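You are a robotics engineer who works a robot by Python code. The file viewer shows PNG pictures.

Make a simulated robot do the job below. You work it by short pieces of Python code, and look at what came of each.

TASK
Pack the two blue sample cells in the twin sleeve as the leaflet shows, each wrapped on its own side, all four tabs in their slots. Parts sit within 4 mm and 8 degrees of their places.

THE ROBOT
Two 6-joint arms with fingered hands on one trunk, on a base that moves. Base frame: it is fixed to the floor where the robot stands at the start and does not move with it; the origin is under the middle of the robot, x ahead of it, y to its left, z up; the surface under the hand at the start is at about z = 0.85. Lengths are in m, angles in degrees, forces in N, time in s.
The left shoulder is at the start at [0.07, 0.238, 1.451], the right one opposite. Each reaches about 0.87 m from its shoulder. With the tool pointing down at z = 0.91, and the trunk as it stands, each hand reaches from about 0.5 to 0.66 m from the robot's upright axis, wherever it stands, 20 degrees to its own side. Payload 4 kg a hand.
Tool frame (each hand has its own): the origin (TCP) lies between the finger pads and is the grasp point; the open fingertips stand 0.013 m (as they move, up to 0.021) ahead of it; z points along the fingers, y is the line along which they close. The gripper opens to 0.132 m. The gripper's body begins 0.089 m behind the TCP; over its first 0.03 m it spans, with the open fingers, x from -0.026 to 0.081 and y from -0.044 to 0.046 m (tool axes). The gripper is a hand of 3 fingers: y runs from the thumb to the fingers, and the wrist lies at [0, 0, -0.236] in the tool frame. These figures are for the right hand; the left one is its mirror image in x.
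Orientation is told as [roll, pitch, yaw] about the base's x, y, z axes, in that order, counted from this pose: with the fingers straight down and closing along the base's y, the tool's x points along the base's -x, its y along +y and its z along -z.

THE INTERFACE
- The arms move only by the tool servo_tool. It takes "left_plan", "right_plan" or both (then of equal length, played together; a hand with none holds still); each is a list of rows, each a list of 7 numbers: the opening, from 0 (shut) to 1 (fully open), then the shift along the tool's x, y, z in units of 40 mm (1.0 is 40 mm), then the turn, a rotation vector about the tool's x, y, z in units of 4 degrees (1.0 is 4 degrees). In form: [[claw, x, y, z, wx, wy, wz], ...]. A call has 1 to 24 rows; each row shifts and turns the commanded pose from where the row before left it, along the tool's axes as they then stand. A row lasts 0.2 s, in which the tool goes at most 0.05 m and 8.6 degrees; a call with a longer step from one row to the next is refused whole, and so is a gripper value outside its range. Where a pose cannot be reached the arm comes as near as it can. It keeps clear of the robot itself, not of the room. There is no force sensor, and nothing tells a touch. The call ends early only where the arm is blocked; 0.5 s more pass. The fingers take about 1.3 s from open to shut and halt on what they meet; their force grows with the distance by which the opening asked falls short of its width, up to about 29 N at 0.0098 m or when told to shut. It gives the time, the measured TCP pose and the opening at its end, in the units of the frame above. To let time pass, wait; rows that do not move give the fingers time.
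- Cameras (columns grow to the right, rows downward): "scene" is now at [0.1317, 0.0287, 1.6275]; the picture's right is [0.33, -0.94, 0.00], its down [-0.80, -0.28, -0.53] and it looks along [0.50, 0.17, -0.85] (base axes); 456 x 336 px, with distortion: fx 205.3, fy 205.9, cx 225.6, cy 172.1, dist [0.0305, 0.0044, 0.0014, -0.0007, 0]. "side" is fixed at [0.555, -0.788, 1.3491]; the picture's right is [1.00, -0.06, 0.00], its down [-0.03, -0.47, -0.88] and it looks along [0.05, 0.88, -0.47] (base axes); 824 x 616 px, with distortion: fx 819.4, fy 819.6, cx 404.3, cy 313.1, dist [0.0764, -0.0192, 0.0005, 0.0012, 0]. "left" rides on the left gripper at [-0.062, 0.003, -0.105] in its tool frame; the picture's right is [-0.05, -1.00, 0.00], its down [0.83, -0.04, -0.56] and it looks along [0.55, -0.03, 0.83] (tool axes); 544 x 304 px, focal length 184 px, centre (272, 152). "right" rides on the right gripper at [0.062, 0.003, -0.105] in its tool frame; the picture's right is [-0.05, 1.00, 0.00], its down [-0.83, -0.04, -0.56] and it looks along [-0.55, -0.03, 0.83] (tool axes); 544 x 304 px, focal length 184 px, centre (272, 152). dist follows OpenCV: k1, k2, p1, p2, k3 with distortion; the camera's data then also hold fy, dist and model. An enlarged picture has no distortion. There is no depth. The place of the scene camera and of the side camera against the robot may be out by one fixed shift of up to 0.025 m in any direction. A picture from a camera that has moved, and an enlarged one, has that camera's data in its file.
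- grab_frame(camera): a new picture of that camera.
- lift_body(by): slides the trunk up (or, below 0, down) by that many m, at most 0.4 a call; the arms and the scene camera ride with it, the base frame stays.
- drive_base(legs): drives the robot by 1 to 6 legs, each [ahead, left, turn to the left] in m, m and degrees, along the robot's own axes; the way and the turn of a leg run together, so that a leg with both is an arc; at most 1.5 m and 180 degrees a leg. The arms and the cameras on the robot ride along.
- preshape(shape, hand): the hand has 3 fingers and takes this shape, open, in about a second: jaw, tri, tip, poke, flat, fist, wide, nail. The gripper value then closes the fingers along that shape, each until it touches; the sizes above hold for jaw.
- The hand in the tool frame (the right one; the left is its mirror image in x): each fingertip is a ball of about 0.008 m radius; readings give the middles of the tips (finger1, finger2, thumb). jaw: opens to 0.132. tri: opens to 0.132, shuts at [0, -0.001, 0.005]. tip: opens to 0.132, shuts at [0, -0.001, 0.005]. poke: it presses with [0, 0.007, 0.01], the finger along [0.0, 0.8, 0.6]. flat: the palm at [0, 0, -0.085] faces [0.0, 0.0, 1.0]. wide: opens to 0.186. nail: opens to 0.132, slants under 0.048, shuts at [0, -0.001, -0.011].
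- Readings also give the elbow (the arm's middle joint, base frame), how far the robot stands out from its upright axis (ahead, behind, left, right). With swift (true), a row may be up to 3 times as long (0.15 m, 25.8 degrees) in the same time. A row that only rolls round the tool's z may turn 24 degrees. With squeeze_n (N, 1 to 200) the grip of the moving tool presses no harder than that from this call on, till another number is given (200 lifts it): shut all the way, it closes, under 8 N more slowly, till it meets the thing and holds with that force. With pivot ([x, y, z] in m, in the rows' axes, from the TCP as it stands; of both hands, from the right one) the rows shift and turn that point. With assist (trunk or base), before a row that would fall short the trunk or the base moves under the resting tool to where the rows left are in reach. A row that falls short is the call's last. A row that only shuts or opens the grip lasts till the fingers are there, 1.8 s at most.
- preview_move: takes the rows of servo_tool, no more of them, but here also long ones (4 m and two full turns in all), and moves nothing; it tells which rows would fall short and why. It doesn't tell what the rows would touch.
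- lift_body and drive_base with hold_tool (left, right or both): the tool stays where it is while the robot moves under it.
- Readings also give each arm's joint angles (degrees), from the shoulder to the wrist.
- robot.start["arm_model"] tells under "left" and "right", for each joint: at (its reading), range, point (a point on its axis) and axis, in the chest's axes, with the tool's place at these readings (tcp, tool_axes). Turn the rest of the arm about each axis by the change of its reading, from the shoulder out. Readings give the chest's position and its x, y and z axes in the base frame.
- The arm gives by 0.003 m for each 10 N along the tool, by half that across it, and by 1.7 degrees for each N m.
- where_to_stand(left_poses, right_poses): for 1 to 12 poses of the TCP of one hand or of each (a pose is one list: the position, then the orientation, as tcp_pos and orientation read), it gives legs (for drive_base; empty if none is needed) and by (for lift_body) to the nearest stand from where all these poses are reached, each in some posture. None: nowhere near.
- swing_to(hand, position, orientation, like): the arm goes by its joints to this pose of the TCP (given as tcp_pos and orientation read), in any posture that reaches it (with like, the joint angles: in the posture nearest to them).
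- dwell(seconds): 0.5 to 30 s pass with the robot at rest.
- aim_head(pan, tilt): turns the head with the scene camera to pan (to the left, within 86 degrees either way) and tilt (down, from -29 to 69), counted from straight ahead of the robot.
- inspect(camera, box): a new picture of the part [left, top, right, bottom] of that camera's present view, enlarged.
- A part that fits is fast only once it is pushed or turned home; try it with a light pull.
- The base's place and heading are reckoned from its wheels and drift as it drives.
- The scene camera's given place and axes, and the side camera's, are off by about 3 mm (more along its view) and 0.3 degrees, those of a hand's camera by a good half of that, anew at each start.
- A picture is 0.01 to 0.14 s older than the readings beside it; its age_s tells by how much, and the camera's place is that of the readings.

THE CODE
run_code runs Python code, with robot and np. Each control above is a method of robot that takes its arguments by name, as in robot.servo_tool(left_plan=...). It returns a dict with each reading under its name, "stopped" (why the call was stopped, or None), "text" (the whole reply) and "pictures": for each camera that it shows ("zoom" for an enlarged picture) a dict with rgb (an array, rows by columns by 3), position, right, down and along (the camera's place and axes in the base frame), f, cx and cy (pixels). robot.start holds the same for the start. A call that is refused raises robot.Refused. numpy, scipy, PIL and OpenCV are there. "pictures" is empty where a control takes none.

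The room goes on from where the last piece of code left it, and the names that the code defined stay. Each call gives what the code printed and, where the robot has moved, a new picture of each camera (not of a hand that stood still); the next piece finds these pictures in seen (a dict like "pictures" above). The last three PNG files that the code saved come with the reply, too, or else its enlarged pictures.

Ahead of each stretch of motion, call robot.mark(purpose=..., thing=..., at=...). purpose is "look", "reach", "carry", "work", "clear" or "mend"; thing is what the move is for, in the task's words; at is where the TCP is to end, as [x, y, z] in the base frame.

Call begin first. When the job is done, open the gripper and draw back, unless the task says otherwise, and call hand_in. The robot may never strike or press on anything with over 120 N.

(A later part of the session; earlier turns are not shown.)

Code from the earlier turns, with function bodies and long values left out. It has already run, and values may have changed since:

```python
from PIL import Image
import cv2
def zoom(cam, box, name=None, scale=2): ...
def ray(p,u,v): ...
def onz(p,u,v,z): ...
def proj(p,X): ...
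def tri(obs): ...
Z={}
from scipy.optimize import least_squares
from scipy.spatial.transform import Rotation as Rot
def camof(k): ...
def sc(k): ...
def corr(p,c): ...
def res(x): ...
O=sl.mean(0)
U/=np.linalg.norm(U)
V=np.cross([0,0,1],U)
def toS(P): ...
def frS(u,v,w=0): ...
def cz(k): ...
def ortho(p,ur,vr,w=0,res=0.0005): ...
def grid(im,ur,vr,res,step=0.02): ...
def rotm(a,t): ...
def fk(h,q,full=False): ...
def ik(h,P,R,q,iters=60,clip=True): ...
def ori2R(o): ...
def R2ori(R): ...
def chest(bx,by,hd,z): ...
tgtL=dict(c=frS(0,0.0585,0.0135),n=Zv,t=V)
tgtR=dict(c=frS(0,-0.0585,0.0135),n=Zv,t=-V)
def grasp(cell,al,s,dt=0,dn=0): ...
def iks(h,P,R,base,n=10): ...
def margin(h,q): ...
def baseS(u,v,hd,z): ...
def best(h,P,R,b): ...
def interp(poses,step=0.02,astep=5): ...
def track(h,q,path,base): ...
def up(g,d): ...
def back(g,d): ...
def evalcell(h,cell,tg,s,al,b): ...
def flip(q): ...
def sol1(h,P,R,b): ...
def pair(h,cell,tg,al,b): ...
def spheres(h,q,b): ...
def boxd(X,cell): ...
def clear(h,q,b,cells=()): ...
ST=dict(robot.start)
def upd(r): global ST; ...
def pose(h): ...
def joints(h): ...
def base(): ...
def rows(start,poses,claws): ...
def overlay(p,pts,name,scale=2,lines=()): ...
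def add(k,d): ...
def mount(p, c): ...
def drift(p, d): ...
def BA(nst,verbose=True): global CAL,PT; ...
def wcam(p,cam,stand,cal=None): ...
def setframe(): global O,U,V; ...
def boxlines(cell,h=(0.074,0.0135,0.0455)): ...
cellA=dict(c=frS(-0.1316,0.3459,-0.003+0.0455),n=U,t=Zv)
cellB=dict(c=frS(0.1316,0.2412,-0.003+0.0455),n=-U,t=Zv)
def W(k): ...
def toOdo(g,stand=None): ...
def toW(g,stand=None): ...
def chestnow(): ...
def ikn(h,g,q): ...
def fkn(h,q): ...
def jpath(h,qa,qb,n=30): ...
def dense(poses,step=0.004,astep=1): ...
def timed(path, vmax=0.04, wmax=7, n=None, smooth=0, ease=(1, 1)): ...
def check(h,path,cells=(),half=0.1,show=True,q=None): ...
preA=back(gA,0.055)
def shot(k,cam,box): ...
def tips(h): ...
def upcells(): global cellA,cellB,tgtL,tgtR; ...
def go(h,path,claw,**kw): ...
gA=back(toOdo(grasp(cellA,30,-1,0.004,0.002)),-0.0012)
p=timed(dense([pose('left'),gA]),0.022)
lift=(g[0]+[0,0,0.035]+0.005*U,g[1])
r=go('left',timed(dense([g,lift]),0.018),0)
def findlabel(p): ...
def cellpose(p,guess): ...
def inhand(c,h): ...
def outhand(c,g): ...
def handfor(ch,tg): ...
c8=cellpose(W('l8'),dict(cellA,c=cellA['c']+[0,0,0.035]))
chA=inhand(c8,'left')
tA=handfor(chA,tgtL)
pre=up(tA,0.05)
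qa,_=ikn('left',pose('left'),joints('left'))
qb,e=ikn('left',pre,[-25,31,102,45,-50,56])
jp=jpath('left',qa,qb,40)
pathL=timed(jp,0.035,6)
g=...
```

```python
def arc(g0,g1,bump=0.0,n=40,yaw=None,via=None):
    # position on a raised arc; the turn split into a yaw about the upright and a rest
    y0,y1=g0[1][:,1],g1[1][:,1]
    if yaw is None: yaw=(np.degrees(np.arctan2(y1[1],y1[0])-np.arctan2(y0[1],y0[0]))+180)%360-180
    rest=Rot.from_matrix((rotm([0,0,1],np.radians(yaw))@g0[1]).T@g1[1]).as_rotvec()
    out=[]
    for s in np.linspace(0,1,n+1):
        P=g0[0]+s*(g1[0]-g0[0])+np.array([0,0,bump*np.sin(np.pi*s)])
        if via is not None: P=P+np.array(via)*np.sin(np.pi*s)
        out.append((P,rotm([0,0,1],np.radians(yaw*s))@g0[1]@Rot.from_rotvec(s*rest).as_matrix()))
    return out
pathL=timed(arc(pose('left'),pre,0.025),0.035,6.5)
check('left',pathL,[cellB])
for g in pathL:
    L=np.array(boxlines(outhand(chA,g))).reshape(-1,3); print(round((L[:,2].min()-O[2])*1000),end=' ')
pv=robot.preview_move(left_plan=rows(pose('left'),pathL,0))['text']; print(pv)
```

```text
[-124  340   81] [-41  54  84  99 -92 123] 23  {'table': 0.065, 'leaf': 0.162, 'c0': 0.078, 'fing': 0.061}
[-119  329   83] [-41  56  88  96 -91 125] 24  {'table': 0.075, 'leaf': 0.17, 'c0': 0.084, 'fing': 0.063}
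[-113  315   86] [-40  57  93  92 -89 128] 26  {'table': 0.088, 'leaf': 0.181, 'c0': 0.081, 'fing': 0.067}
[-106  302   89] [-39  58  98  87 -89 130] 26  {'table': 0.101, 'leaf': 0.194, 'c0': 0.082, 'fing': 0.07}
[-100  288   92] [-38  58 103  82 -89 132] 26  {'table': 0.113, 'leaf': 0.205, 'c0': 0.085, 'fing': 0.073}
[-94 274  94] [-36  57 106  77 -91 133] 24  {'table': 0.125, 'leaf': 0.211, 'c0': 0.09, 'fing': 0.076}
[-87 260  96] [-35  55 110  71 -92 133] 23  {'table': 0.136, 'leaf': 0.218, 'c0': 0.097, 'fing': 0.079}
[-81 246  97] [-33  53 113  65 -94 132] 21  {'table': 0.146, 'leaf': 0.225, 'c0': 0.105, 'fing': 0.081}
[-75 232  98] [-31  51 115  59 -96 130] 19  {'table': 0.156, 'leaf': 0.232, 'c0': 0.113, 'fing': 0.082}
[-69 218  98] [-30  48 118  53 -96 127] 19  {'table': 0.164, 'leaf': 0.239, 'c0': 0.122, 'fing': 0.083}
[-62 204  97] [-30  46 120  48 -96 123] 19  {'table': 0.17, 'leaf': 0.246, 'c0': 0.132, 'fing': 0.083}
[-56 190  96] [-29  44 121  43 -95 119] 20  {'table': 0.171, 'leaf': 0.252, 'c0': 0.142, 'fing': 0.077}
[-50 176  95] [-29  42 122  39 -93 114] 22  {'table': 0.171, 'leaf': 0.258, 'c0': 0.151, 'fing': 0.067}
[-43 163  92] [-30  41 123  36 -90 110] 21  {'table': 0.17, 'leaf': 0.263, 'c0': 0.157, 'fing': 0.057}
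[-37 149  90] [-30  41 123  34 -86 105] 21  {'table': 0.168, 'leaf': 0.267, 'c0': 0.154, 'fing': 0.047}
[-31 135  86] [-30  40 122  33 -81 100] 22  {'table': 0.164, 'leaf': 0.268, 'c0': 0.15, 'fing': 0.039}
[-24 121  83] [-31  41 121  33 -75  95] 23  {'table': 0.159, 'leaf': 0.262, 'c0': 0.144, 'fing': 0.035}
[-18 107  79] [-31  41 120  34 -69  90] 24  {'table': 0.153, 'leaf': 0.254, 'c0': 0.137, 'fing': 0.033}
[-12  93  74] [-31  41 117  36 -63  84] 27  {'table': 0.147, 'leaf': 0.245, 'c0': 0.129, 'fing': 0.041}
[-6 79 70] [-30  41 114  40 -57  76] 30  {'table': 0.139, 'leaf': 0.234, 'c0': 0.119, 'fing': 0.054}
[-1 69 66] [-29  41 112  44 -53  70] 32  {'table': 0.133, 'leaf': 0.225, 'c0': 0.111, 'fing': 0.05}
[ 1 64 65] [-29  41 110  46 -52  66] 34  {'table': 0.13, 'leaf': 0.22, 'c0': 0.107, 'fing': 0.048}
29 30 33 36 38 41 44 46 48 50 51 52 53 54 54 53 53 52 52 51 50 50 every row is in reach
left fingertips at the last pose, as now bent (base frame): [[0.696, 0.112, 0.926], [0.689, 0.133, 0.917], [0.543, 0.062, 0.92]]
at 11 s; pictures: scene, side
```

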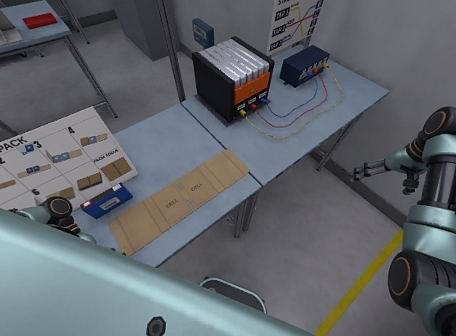

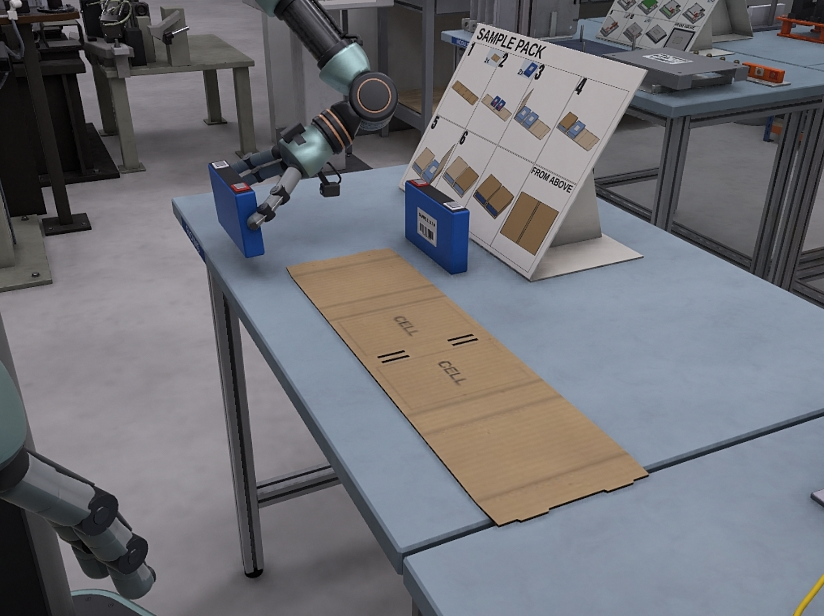

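```python
robot.mark(purpose='carry',thing='near blue sample cell',at=tA[0].tolist())
r=go('left',pathL,0)
p=shot('l9','left',[140,40,410,220])
c9=cellpose(p,outhand(chA,pose('left'))); chA=inhand(c9,'left'); print(chA)
def sleevelines():
    L=[]
    for sv in(-1,1):
        for su in(-1,1):
            cs=[frS(su*a,sv*b) for a,b in[(0.028,0.0033),(0.062,0.0033),(0.062,0.0083),(0.028,0.0083)]]
            L+=[(cs[i],cs[(i+1)%4]) for i in range(4)]
        L.append((frS(sv*0.082,-0.253),frS(sv*0.082,0.253)))
    return L
overlay(shot('l10','left',[90,0,450,200]),[],'a.png',2,sleevelines())
overlay(shot('side8','side',[300,220,500,385]),tips('left'),'b.png',1.3,boxlines(c9)+sleevelines())
```

```text
left t 15.8 S [ 5.2 65.8 65.4] err [3.8 2.  0.6] [0.3 0.1 0.3] w 0.1442 q [-30.  42. 111.  47. -51.  67.]
  tips [[84.0, 54.7, 70.2], [85.8, 77.4, 61.3], [-75.3, 65.3, 64.6]]
cell S [ 3.  60.5 61.5] n [ 0.003 -0.064  0.998] t [-0.004  0.998  0.064] rms 0.05
{'c': array([-0.0031, -0.0022,  0.0059]), 'n': array([-0.5011,  0.0116, -0.8653]), 't': array([ 0.8654,  0.0036, -0.5011])}
at 16 s; pictures: scene, left, side, a.png, b.png
```

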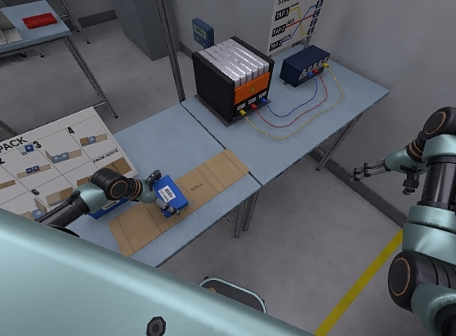

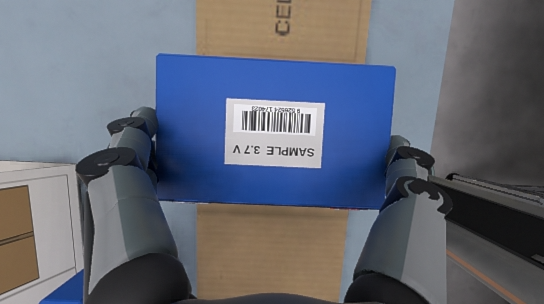

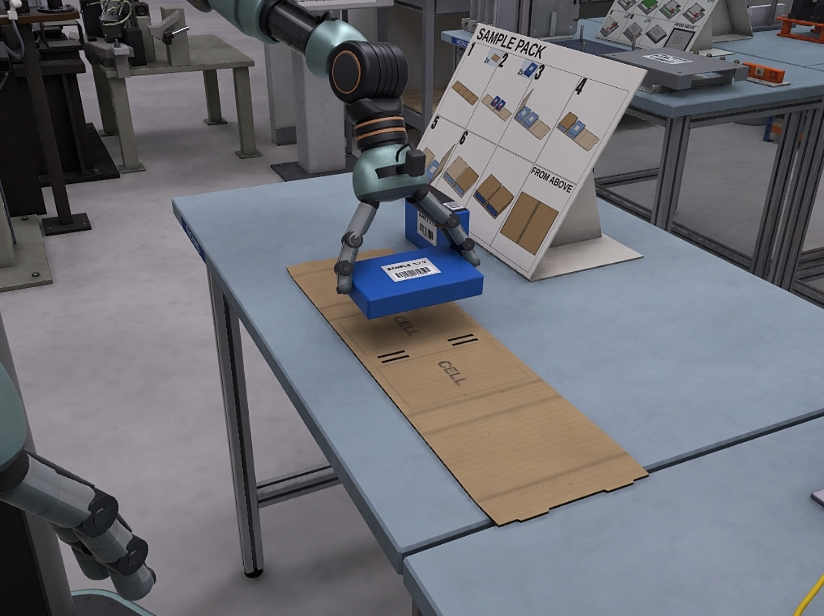

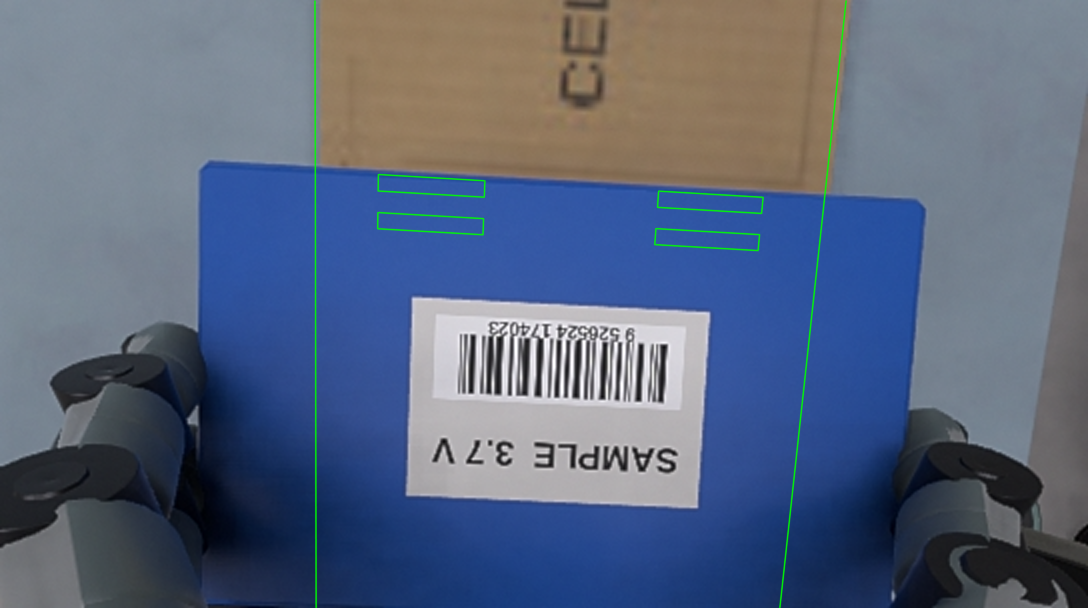

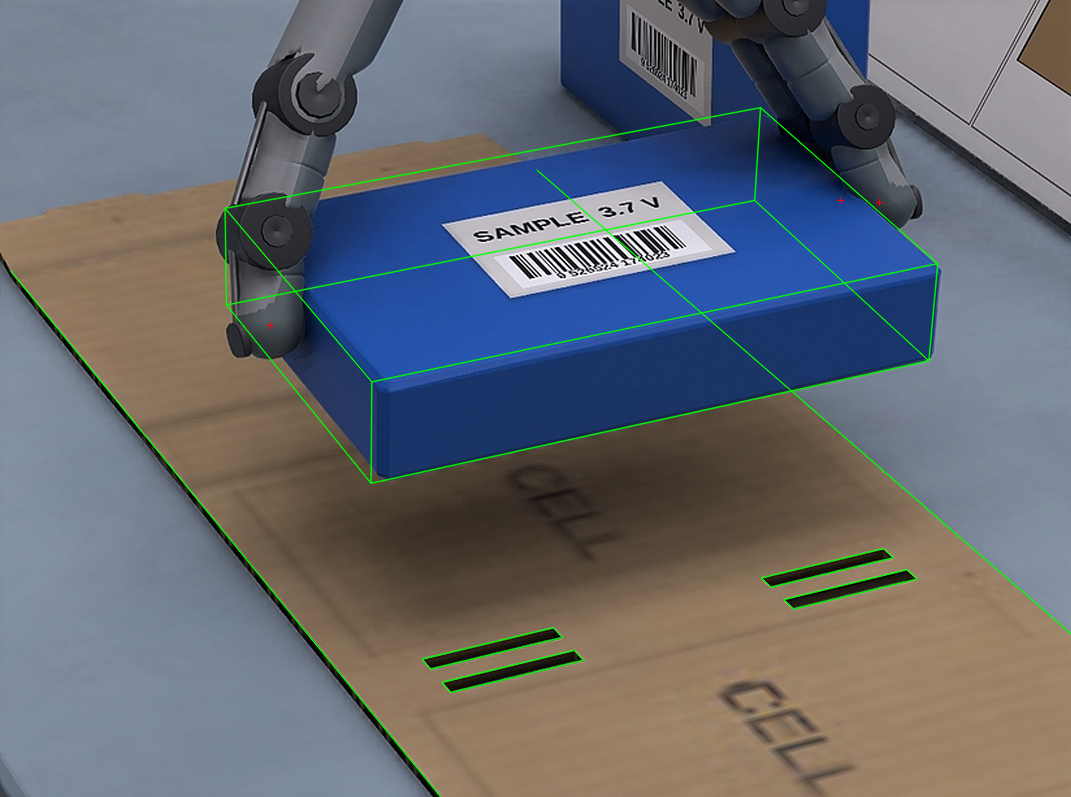

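```python
add('side8',{'h1_tl':(442,224),'h1_tr':(662,180),'h1_br':(735,252),'h1_bl':(511,298)})
add('l10',{'h1_tl':(698,508),'h1_tr':(407,495),'h1_br':(413,297),'h1_bl':(710,312)})
BA(1); setframe(); upcells()
c9=cellpose(W('l9'),c9); chA=inhand(c9,'left')
overlay(W('l10'),[],'b.png',2,sleevelines())
tA=handfor(chA,tgtL)
robot.mark(purpose='carry',thing='near blue sample cell',at=tA[0].tolist())
r=go('left',timed(dense([pose('left'),up(tA,0.005)]),0.016,2),0)
p=shot('l11','left',[140,40,410,220])
c=cellpose(p,outhand(chA,pose('left'))); chA=inhand(c,'left'); print(chA)
overlay(shot('side9','side',[320,260,500,385]),tips('left'),'a.png',1.3,boxlines(c)+sleevelines())
```

```text
cost 34.6581656473633 387 1.7827704698222628
side [0.04   0.5297 0.2322] [0.2203 0.0837 0.0302]
scene [0.1262 0.3441 0.4715] [ 0.0175 -0.0408  0.0229]
right [ 1.7261  0.6863 -0.3544] [-0.1181 -0.142  -0.0409]
left [-1.1707 -0.4718 -0.6473] [-0.1044  0.0203  0.064 ]
{'side': array([ 0.0009, -0.0012, -0.0144]), 'scene': array([ 0.    , -0.0033, -0.0146])} [array([0., 0., 0.]), array([-0.0019, -0.0059, -0.0062])] sd drift [0.001  0.0008 0.002 ] sd pt [0.0012 0.0011 0.001 ]
O [0.6364 0.0257 0.8549] 21.607506855327905
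[-0.1312  0.3449  0.0914] [0.1313 0.1886 0.0914]
cell S [ 4.6 59.5 61.1] n [ 0.004 -0.065  0.998] t [-0.002  0.998  0.065] rms 0.05
left t 17.3 S [-1.7 62.6 23.9] err [-2.4 -1.   1.5] [-0.2 -0.2 -0.1] w 0.1445 q [-29.  35. 102.  48. -45.  56.]
  tips [[77.0, 51.3, 30.0], [79.0, 73.4, 19.5], [-83.8, 62.0, 22.9]]
cell S [-0.2 57.1 19.5] n [-0.005 -0.007  1.   ] t [0.    1.    0.007] rms 0.07
{'c': array([-0.0025,  0.0014,  0.0065]), 'n': array([-0.5106,  0.0116, -0.8597]), 't': array([ 0.8598,  0.002 , -0.5107])}
at 17 s; pictures: scene, left, side, b.png, a.png
```

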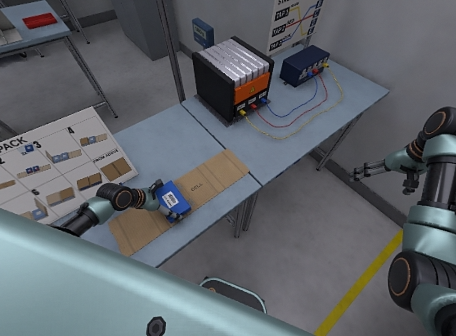

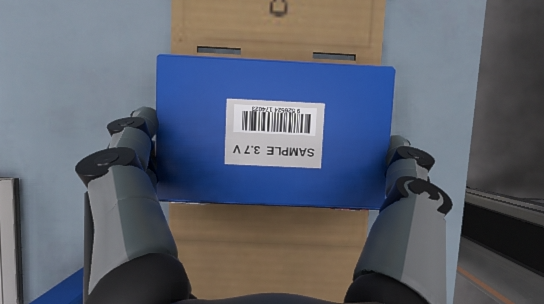

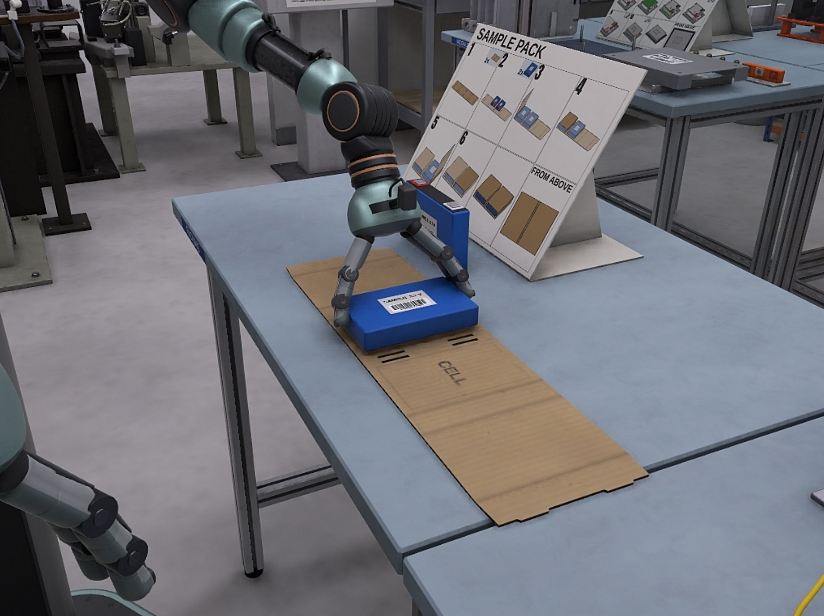

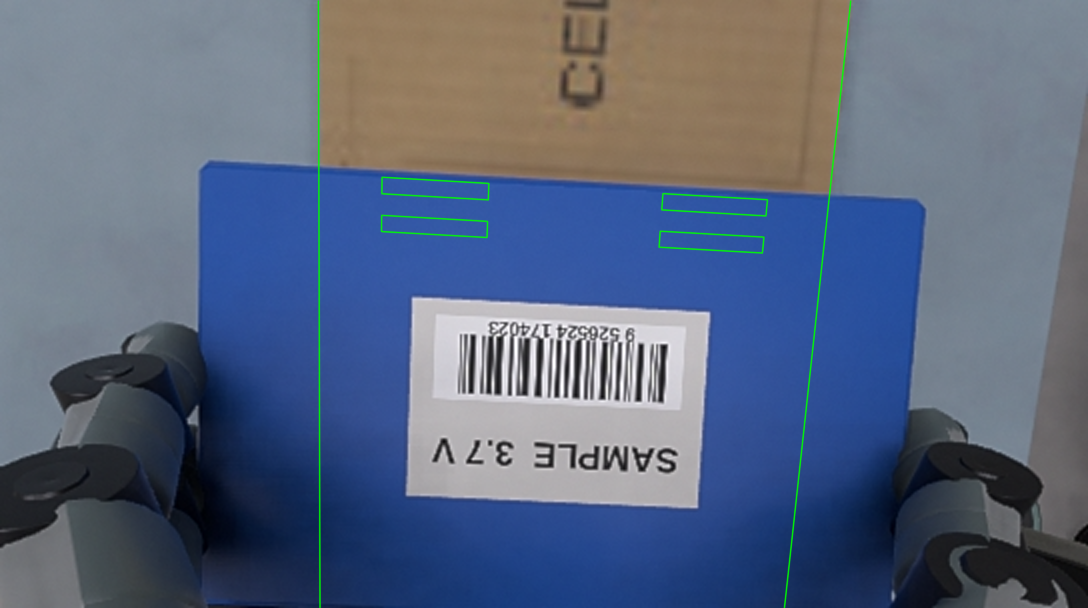

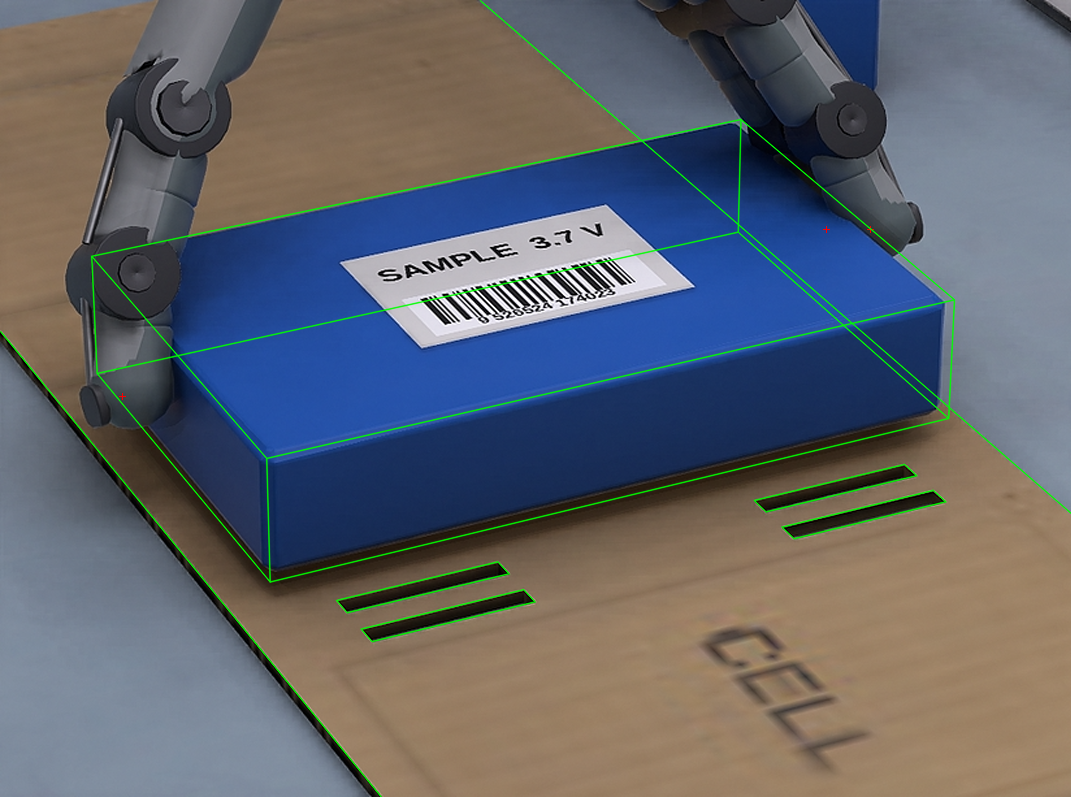

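```python
r=robot.grab_frame(camera='left'); print(r.keys()); print(r['text'])
def camT(p):
    A=np.stack([p['right'],p['down'],p['along']],1); u_,_,vt=np.linalg.svd(A); return np.array(p['position']),u_@vt
CT={}
for h in ['left','right']:
    cp,cR=camT(robot.start['pictures'][h]); P=np.array(robot.start[h+'_tcp_pos']); R=ori2R(robot.start[h+'_orientation'])
    CT[h]=(R.T@(cp-P),R.T@cR); print(h,CT[h])
def tcpfromcam(h,p):
    cp,cR=camT(p); R=cR@CT[h][1].T; return cp-R@CT[h][0],R
g=tcpfromcam('left',r['pictures']['left']); print(g[0],R2ori(g[1])); print(pose('left')[0],ST['left_orientation'])
g=tcpfromcam('left',Z['l11']); print(g[0],R2ori(g[1]))
g=tcpfromcam('left',seen['left']); print(g[0],R2ori(g[1]))
```

```text
dict_keys(['stopped', 'text', 'taken', 'pictures'])
taken
left (array([-0.0643,  0.0028, -0.1055]), array([[-0.0498,  0.8311,  0.5539],
       [-0.9988, -0.041 , -0.0283],
       [-0.0008, -0.5546,  0.8321]]))
right (array([ 0.0626,  0.0038, -0.1057]), array([[-0.0528, -0.8306, -0.5544],
       [ 0.9986, -0.0424, -0.0315],
       [ 0.0027, -0.5553,  0.8316]]))
[0.6144 0.0912 0.8776] [  1.0647 -30.3118 -68.3011]
[0.6132 0.089  0.8788] [1.1, -30.3, -68.5]
[0.6144 0.0912 0.8776] [  1.0647 -30.3118 -68.3011]
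[0.6144 0.0912 0.8776] [  1.0647 -30.3118 -68.3011]
at 17 s; pictures: none, as the robot has not moved
```

```python
for k,P,o in [('l1',[0.395,0.333,1.0469],[-0.2,-0.2,0.1]),('l2',[0.6334,0.0677,1.0471],[-0.3,-0.2,-35.3]),('l5',[0.4308,0.3204,0.9282],[-0.2,60.1,21.7]),('l11',ST['left_tcp_pos'],ST['left_orientation']),('r4',[0.5587,-0.4115,1.0967],[-0.2,0.1,-35.4])]:
    cp,cR=camT(Z[k]); R=ori2R(o); print(k,R.T@(cp-P),(R.T@cR).T.ravel())
cp,cR=camT(seen['right']) if 'right' in seen else camT(robot.grab_frame(camera='right')['pictures']['right'])
P,R=pose('right'); print(R.T@(cp-P),(R.T@cR).T.ravel())
```

```text
l1 [-0.0643  0.0028 -0.1055] [-0.0498 -0.9988 -0.0008  0.8311 -0.041  -0.5546  0.5539 -0.0283  0.8321]
l2 [-0.0625  0.0041 -0.1061] [-0.0494 -0.9988  0.0006  0.8309 -0.0414 -0.5548  0.5542 -0.0269  0.832 ]
l5 [-0.0596  0.0038 -0.1069] [-0.0522 -0.9986  0.0021  0.8317 -0.0446 -0.5534  0.5527 -0.0271  0.8329]
l11 [-0.0623  0.0048 -0.1052] [-0.0528 -0.9986  0.0003  0.8311 -0.0441 -0.5544  0.5537 -0.029   0.8322]
r4 [ 0.0616  0.0016 -0.1049] [-0.053   0.9986 -0.0029 -0.8311 -0.0457 -0.5542 -0.5536 -0.027   0.8324]
[ 0.0607  0.0048 -0.1049] [-0.0511  0.9987 -0.0031 -0.8304 -0.0442 -0.5554 -0.5548 -0.0258  0.8316]
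at 17 s; pictures: none, as the robot has not moved
```

```python
CT['left']=(np.array([-0.062,0.0035,-0.1057]),Rot.from_matrix([ori2R(o).T@camT(Z[k])[1] for k,o in [('l1',[-0.2,-0.2,0.1]),('l2',[-0.3,-0.2,-35.3]),('l5',[-0.2,60.1,21.7]),('l11',[1.1,-30.3,-68.5])]]).mean().as_matrix())
CT['right']=(np.array([0.0618,0.0033,-0.1052]),Rot.from_matrix([CT['right'][1],ori2R([-0.2,0.1,-35.4]).T@camT(Z['r4'])[1]]).mean().as_matrix())
for k in ['l2','l5','l7','l8','l9','l11']:
    g=tcpfromcam('left',Z[k]); print(k,np.round(toS(toW(g)[0])*1000,1))
print('commanded',toS(toW(preA)[0])*1000,toS(toW(gA)[0])*1000,toS(toW(lift)[0])*1000,toS(toW(pre)[0])*1000,toS(toW(tA)[0])*1000+[0,0,5])
overlay(shot('l12','left',[160,10,400,110]),[],'a.png',2,sleevelines())
```

```text
l2 [  9.9  35.3 192.6]
l5 [-84.5 345.8  75.8]
l7 [-130.4  344.    46.9]
l8 [-125.1  343.    80.2]
l9 [ 4.2 64.4 65.4]
l11 [-0.6 62.1 23.6]
commanded [-82.4669 345.8165  72.3755] [-129.7456  343.476    45.8356] [-124.1185  345.068    80.5801] [ 1.5194 62.596  64.8062] [ 0.7057 63.5869 22.418 ]
at 17 s; pictures: a.png
```

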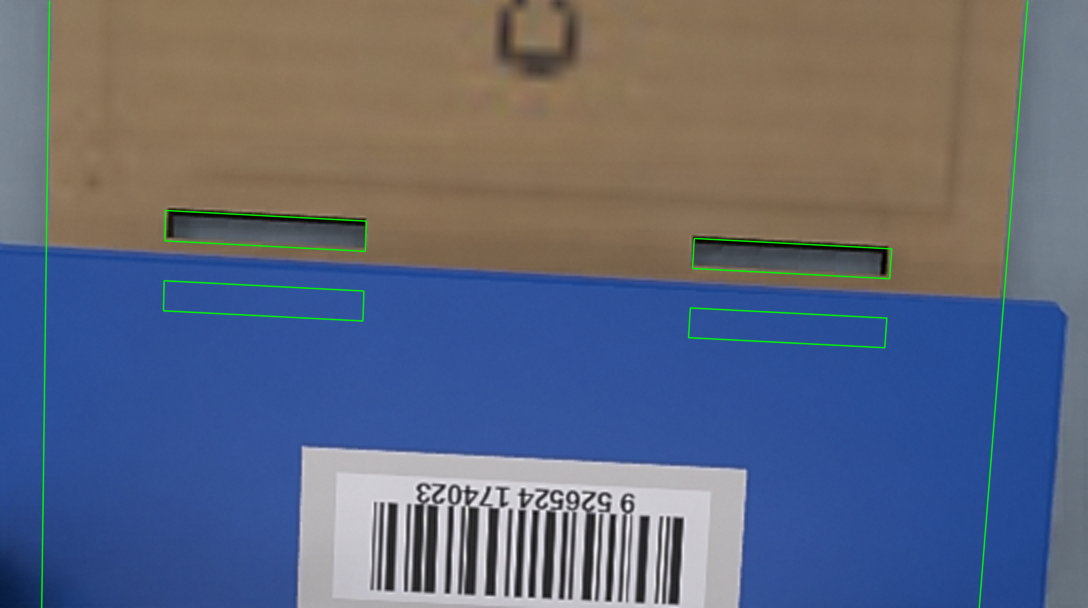

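```python
def pose(h):
    return tcpfromcam(h,robot.grab_frame(camera=h)['pictures'][h])
g=pose('left'); chA=inhand(cellpose(W('l11'),c),'left')
tA=handfor(chA,dict(tgtL,c=tgtL['c']+0.0003*U+[0,0,-0.0008]))
robot.mark(purpose='carry',thing='near blue sample cell',at=tA[0].tolist())
r=go('left',timed(dense([g,tA]),0.004,2),0)
p=shot('l13','left',[140,40,410,220])
c=cellpose(p,outhand(chA,pose('left')))
overlay(shot('side9','side',[320,260,500,385]),tips('left'),'a.png',1.3,boxlines(tgtL)+sleevelines())
```

```text
cell S [-0.2 57.1 19.5] n [-0.005 -0.007  1.   ] t [0.    1.    0.007] rms 0.07
left t 18.2 S [ 1.  63.6 16.7] err [ 1.   0.3 -0. ] [0.1 0.1 0.1] w 0.1445 q [-28.  34. 101.  50. -44.  54.]
  tips [[79.8, 52.6, 22.2], [81.7, 74.6, 11.7], [-81.1, 62.8, 16.4]]
cell S [ 1.3 58.6 12.7] n [0.003 0.    1.   ] t [-0.001  1.    -0.   ] rms 0.07
at 18 s; pictures: scene, left, side, a.png
```

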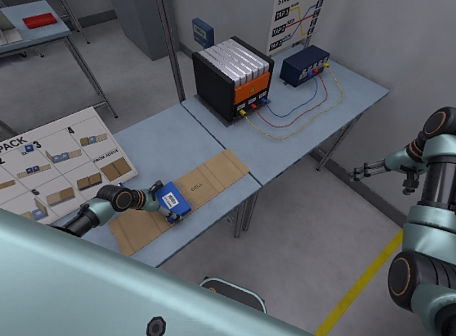

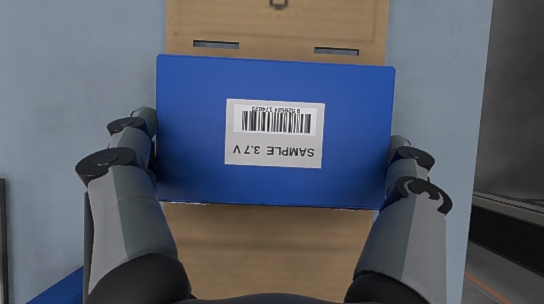

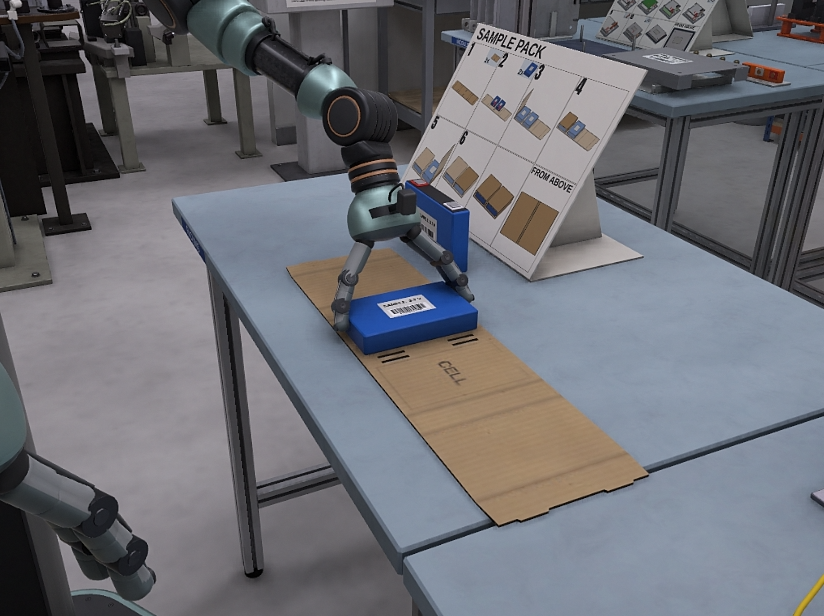

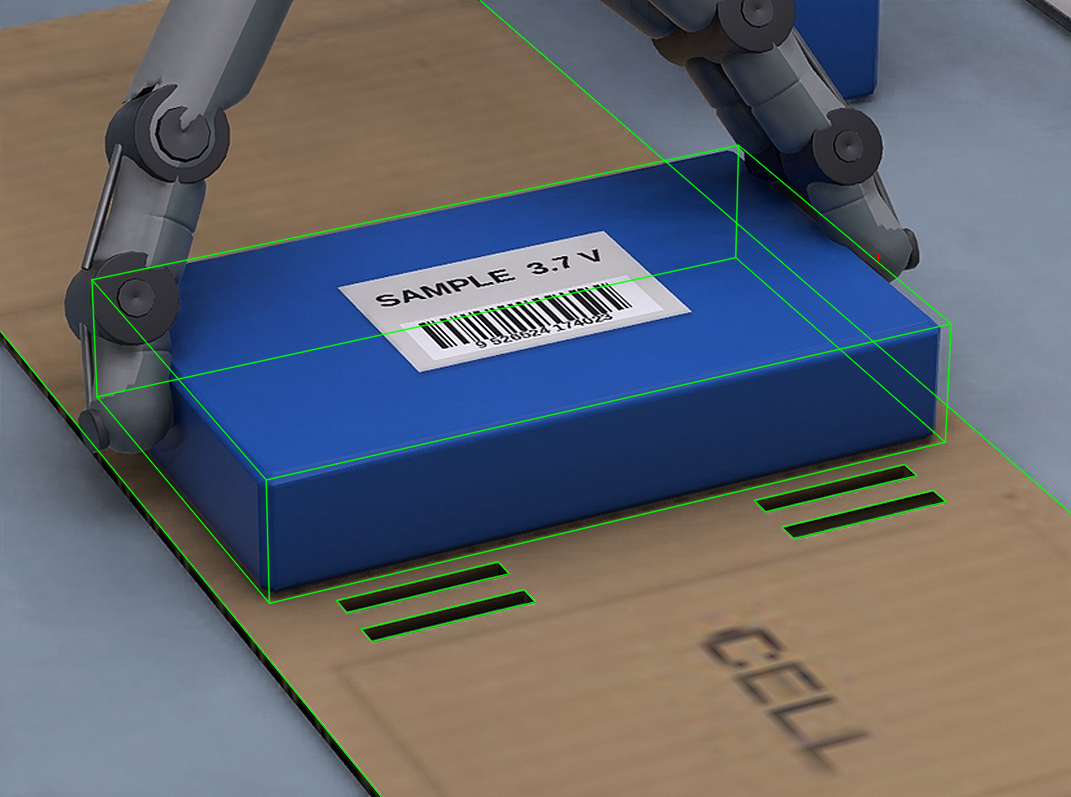

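```python
gB=back(toOdo(grasp(cellB,30,-1,0.002,0.002)),-0.0005); preB=back(gB,0.05)
g=pose('left'); g1=up(back(g,0.03),0.02)
path=dense([g,g1])+arc(g1,preB,0.055,via=-0.03*U)[1:]
pathL=timed(path,0.04,7,smooth=1.0)
check('left',pathL,[tgtL,cellB])
print(len(pathL),robot.preview_move(left_plan=rows(g,pathL,0.93))['text'])
```

```text
[ 1 68 29] [-29  37 103  51 -44  56] 37  {'table': 0.091, 'leaf': 0.2, 'c0': 0.067, 'c1': 0.085, 'fing': 0.012}
[ 1 76 51] [-32  43 107  52 -44  61] 34  {'table': 0.113, 'leaf': 0.21, 'c0': 0.091, 'c1': 0.092, 'fing': 0.018}
[ 0 86 70] [-34  49 111  53 -47  64] 32  {'table': 0.135, 'leaf': 0.219, 'c0': 0.113, 'c1': 0.101, 'fing': 0.032}
[ 0 95 80] [-33  52 113  53 -53  63] 31  {'table': 0.149, 'leaf': 0.223, 'c0': 0.126, 'c1': 0.108, 'fing': 0.044}
[  0 103  88] [-31  53 115  53 -60  61] 29  {'table': 0.161, 'leaf': 0.227, 'c0': 0.138, 'c1': 0.116, 'fing': 0.056}
[  0 112  96] [-29  53 116  52 -67  58] 28  {'table': 0.172, 'leaf': 0.232, 'c0': 0.148, 'c1': 0.123, 'fing': 0.061}
[  1 120 104] [-27  52 117  49 -75  55] 27  {'table': 0.181, 'leaf': 0.237, 'c0': 0.156, 'c1': 0.131, 'fing': 0.062}
[  3 129 110] [-25  50 119  45 -82  51] 25  {'table': 0.188, 'leaf': 0.242, 'c0': 0.163, 'c1': 0.137, 'fing': 0.063}
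[  5 138 114] [-24  47 120  40 -89  46] 24  {'table': 0.193, 'leaf': 0.247, 'c0': 0.168, 'c1': 0.143, 'fing': 0.064}
[  7 146 118] [-23  44 121  34 -95  41] 20  {'table': 0.195, 'leaf': 0.252, 'c0': 0.171, 'c1': 0.147, 'fing': 0.065}
[ 11 155 120] [ -22   40  122   27 -100   34] 15  {'table': 0.196, 'leaf': 0.255, 'c0': 0.171, 'c1': 0.15, 'fing': 0.065}
[ 16 163 121] [ -23   37  123   19 -102   27] 13  {'table': 0.194, 'leaf': 0.258, 'c0': 0.168, 'c1': 0.15, 'fing': 0.064}
[ 21 172 120] [ -24   33  123   10 -103   20] 12  {'table': 0.185, 'leaf': 0.259, 'c0': 0.158, 'c1': 0.149, 'fing': 0.063}
[ 27 180 117] [ -26   30  124    1 -101   14] 14  {'table': 0.173, 'leaf': 0.259, 'c0': 0.147, 'c1': 0.147, 'fing': 0.06}
[ 34 189 113] [-28  27 123  -7 -97   8] 18  {'table': 0.16, 'leaf': 0.258, 'c0': 0.136, 'c1': 0.143, 'fing': 0.056}
[ 41 197 108] [-31  25 123 -14 -92   4] 21  {'table': 0.145, 'leaf': 0.255, 'c0': 0.125, 'c1': 0.138, 'fing': 0.051}
[ 49 206 102] [-34  23 121 -21 -86   2] 23  {'table': 0.128, 'leaf': 0.25, 'c0': 0.115, 'c1': 0.131, 'fing': 0.045}
[ 58 214  95] [-37  22 119 -28 -78   2] 25  {'table': 0.11, 'leaf': 0.244, 'c0': 0.109, 'c1': 0.124, 'fing': 0.039}
[ 67 223  87] [-39  22 116 -35 -71   4] 27  {'table': 0.091, 'leaf': 0.236, 'c0': 0.108, 'c1': 0.116, 'fing': 0.033}
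[ 76 231  79] [-42  22 112 -42 -63   8] 24  {'table': 0.072, 'leaf': 0.226, 'c0': 0.113, 'c1': 0.107, 'fing': 0.027}
[ 83 238  72] [-43  22 108 -49 -58  12] 23  {'table': 0.057, 'leaf': 0.218, 'c0': 0.12, 'c1': 0.1, 'fing': 0.022}
[ 86 241  69] [-43  22 106 -53 -56  15] 23  {'table': 0.05, 'leaf': 0.214, 'c0': 0.124, 'c1': 0.097, 'fing': 0.02}
22 every row is in reach
left fingertips at the last pose, as now bent (base frame): [[0.653, 0.212, 0.913], [0.663, 0.214, 0.935], [0.597, 0.363, 0.924]]
at 18 s; pictures: scene, side
```

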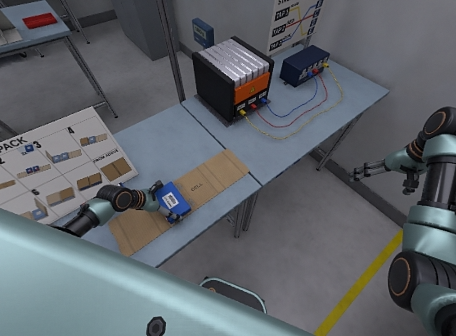

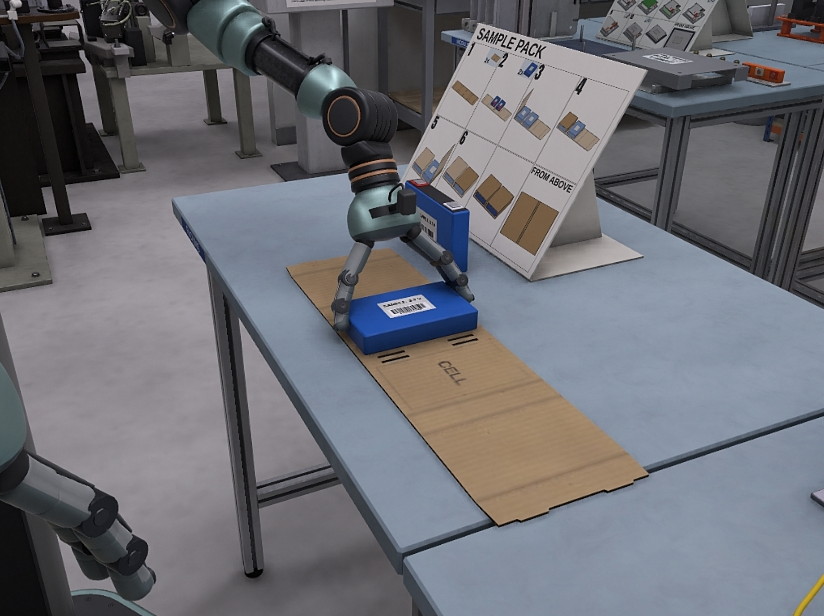

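```python
robot.mark(purpose='clear',thing='near blue sample cell',at=g[0].tolist())
r=upd(robot.servo_tool(left_plan=[[0.9,0,0,0,0,0,0]])); print(r['left_grip_width'])
c=cellpose(shot('l14','left',[140,40,410,220]),tgtL)
robot.mark(purpose='reach',thing='far blue sample cell',at=gB[0].tolist())
r=go('left',pathL,0.9)
c=cellpose(shot('l15','left',[165,30,390,180]),cellB); print(toS(cellB['c'])*1000)
overlay(W('l15'),[],'b.png',2,boxlines(cellB))
overlay(shot('side10','side',[300,150,520,385]),tips('left'),'a.png',1.3,boxlines(tgtL)+sleevelines()+boxlines(cellB))
```

```text
0.1698
cell S [-0.8 59.  13.3] n [0.002 0.001 1.   ] t [ 0.     1.    -0.001] rms 0.06
left t 24.5 S [ 89.5 240.8  68.2] err [ 3.   0.2 -1. ] [-0.3 -0.   0. ] w 0.1655 q [-43.  22. 106. -53. -55.  16.]
  tips [[78.2, 149.1, 61.1], [89.9, 149.0, 82.6], [83.7, 333.8, 71.8]]
cell S [130.8 240.8  42.5] n [-1.    -0.008 -0.001] t [-0.001 -0.002  1.   ] rms 0.07
[131.307  240.6307  42.5   ]
at 25 s; pictures: scene, left, side, b.png, a.png
```

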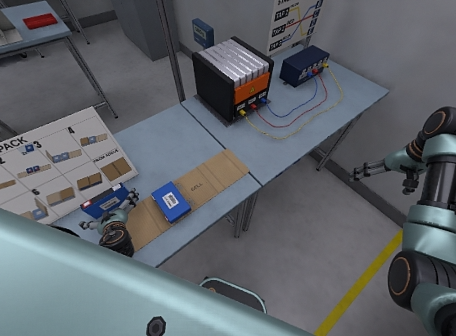

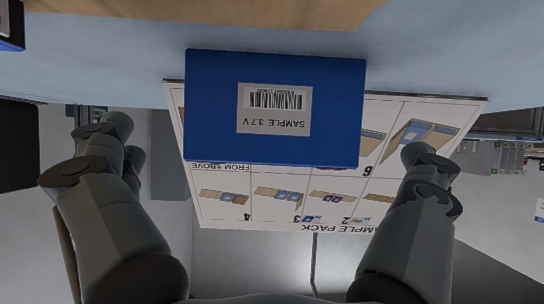

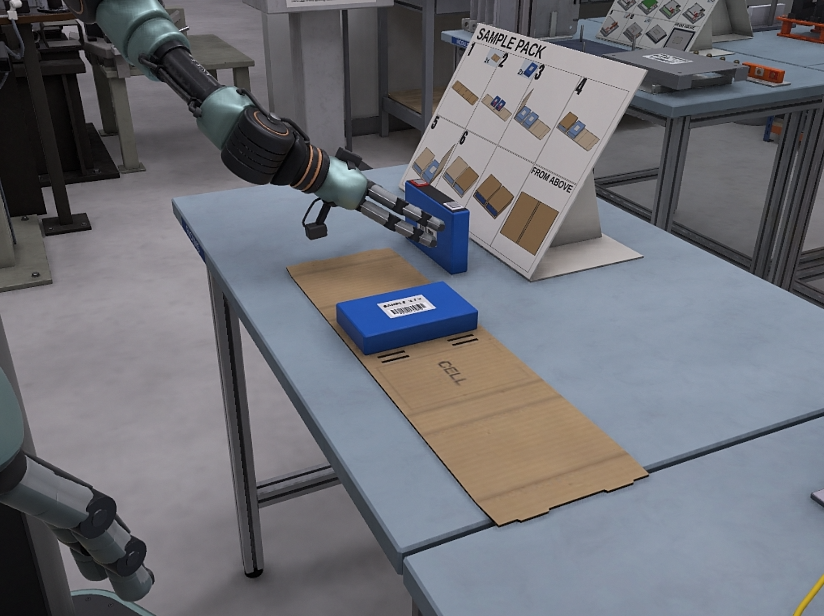

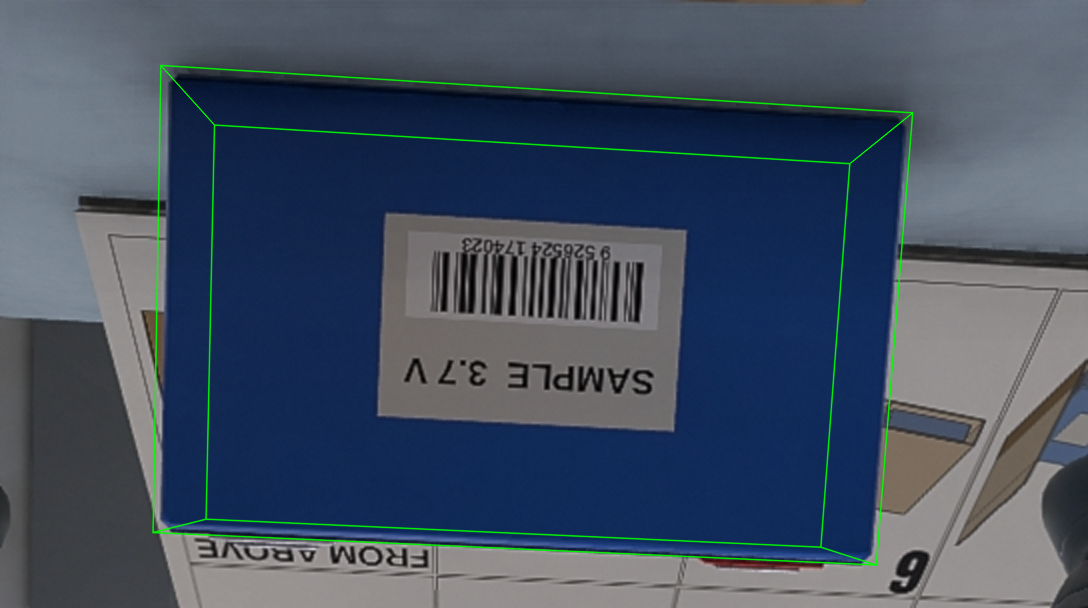

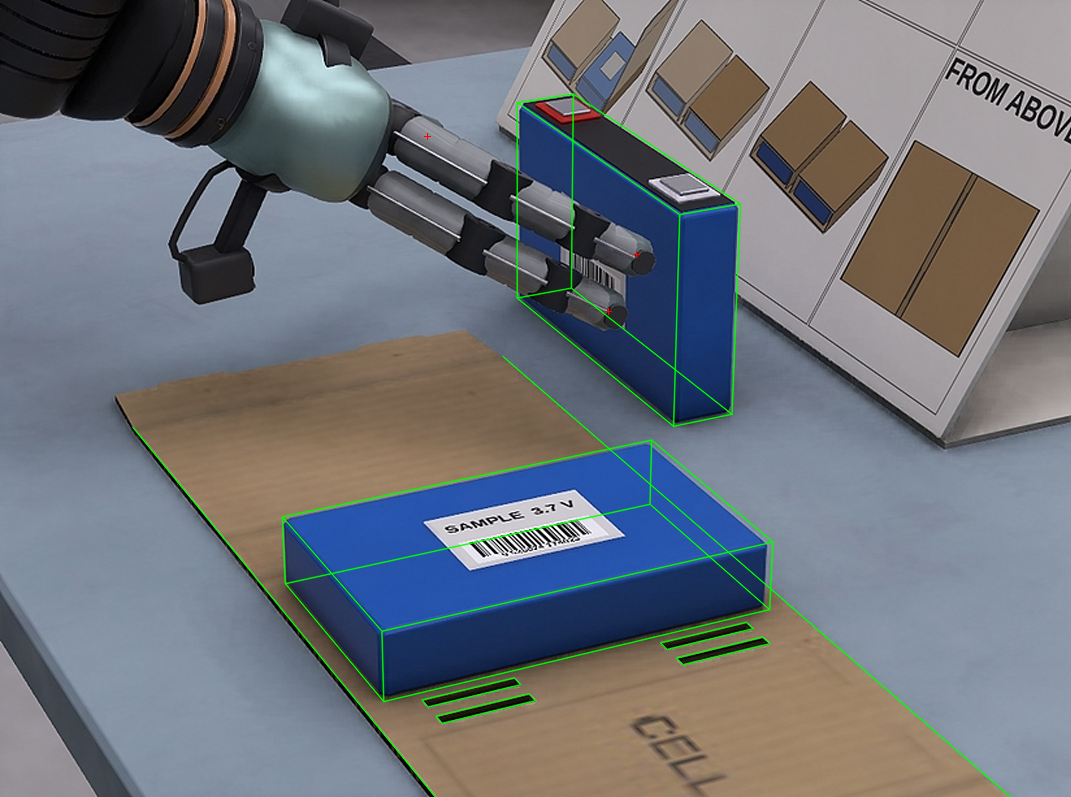

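```python
robot.mark(purpose='reach',thing='far blue sample cell',at=gB[0].tolist())
p=timed(dense([pose('left'),gB]),0.022)
r=go('left',p+[gB],list(np.linspace(0.9,0.87,len(p)))+[0.0])
print(r['left_fingertips'])
c=cellpose(shot('l16','left',[140,40,410,220]),cellB); chB=inhand(c,'left'); print(chB)
tB=handfor(chB,tgtR); g=pose('left'); g1=(g[0]+[0,0,0.03]-0.008*U,g[1])
path=dense([g,g1])+arc(g1,up(tB,0.045),0.03)[1:]
pathL=timed(path,0.04,7.2,smooth=1.0)
check('left',pathL,[tgtL])
for gg in pathL:
    L=np.array(boxlines(outhand(chB,gg))).reshape(-1,3); print(round((L[:,2].min()-O[2])*1000),end=' ')
print(len(pathL),robot.preview_move(left_plan=rows(g,pathL,0))['text'])
```

```text
left t 26.8 S [127.9 240.3  47. ] err [-1.8 -0.4  2.8] [ 0.2 -0.4  0. ] w 0.1529 q [-38.  25.  98. -51. -52.  18.]
  tips [[122.5, 158.6, 35.8], [131.5, 154.6, 57.6], [126.7, 324.1, 47.3]]
[[-0.0122, 0.0817, 0.0006], [0.0112, 0.0856, -0.0023], [-0.0006, -0.0838, -0.001]]
cell S [129.6 239.9  42.7] n [-1.    -0.005 -0.003] t [-0.003 -0.004  1.   ] rms 0.06
{'c': array([-0.0029,  0.0003,  0.0036]), 'n': array([-0.4967,  0.0049, -0.8679]), 't': array([ 0.8679,  0.0001, -0.4967])}
[124 240  60] [-39  27 101 -49 -54  16] 27  {'table': 0.039, 'leaf': 0.175, 'c0': 0.122, 'fing': 0.039}
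[119 233  73] [-41  30 106 -44 -55  13] 25  {'table': 0.057, 'leaf': 0.186, 'c0': 0.125, 'fing': 0.05}
[112 219  82] [-44  34 111 -36 -55   8] 22  {'table': 0.076, 'leaf': 0.196, 'c0': 0.129, 'fing': 0.044}
[105 203  86] [-45  39 114 -27 -54   3] 21  {'table': 0.092, 'leaf': 0.2, 'c0': 0.132, 'fing': 0.04}
[ 99 186  90] [-45  44 116 -17 -53  -2] 21  {'table': 0.107, 'leaf': 0.204, 'c0': 0.136, 'fing': 0.044}
[ 92 170  93] [-45  49 118  -7 -53  -8] 21  {'table': 0.121, 'leaf': 0.206, 'c0': 0.14, 'fing': 0.048}
[ 86 153  96] [-43  53 119   3 -53 -16] 23  {'table': 0.134, 'leaf': 0.207, 'c0': 0.143, 'fing': 0.051}
[ 79 137  97] [-39  54 119  13 -54 -26] 25  {'table': 0.146, 'leaf': 0.207, 'c0': 0.144, 'fing': 0.054}
[ 73 120  99] [-35  53 118  23 -58 -37] 26  {'table': 0.157, 'leaf': 0.207, 'c0': 0.144, 'fing': 0.056}
[ 66 104  99] [-28  49 116  30 -65 -50] 28  {'table': 0.166, 'leaf': 0.206, 'c0': 0.145, 'fing': 0.058}
[60 87 98] [-21  44 113  33 -73 -61] 31  {'table': 0.172, 'leaf': 0.204, 'c0': 0.145, 'fing': 0.058}
[53 71 97] [-14  38 110  33 -83 -71] 32  {'table': 0.173, 'leaf': 0.203, 'c0': 0.146, 'fing': 0.058}
[47 54 95] [ -7  32 106  31 -91 -80] 24  {'table': 0.172, 'leaf': 0.204, 'c0': 0.145, 'fing': 0.057}
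[40 38 91] [ -1  25 101  26 -99 -88] 16  {'table': 0.169, 'leaf': 0.208, 'c0': 0.142, 'fing': 0.055}
[34 21 88] [   5   20   95   19 -105  -96] 10  {'table': 0.165, 'leaf': 0.216, 'c0': 0.138, 'fing': 0.054}
[27  5 83] [  10   14   89   12 -109 -103] 6  {'table': 0.159, 'leaf': 0.226, 'c0': 0.133, 'fing': 0.054}
[ 21 -12  78] [  15    9   81    4 -111 -110] 4  {'table': 0.152, 'leaf': 0.239, 'c0': 0.132, 'fing': 0.055}
[ 14 -28  73] [  20    5   73   -4 -111 -116] 4  {'table': 0.143, 'leaf': 0.255, 'c0': 0.133, 'fing': 0.054}
[  8 -45  67] [  26    1   63  -11 -110 -120] 5  {'table': 0.134, 'leaf': 0.273, 'c0': 0.138, 'fing': 0.051}
[  3 -57  62] [  30   -2   54  -16 -109 -122] 6  {'table': 0.126, 'leaf': 0.288, 'c0': 0.143, 'fing': 0.046}
[  0 -63  60] [  32   -3   49  -18 -107 -122] 8  {'table': 0.122, 'leaf': 0.294, 'c0': 0.146, 'fing': 0.044}
10 22 31 34 37 41 44 46 49 51 52 53 53 53 53 52 50 49 47 46 45 21 every row is in reach
left fingertips at the last pose, as now bent (base frame): [[0.581, -0.046, 0.92], [0.587, -0.068, 0.911], [0.739, 0.005, 0.914]]
at 27 s; pictures: scene, left, side, 097_zoom.png
```

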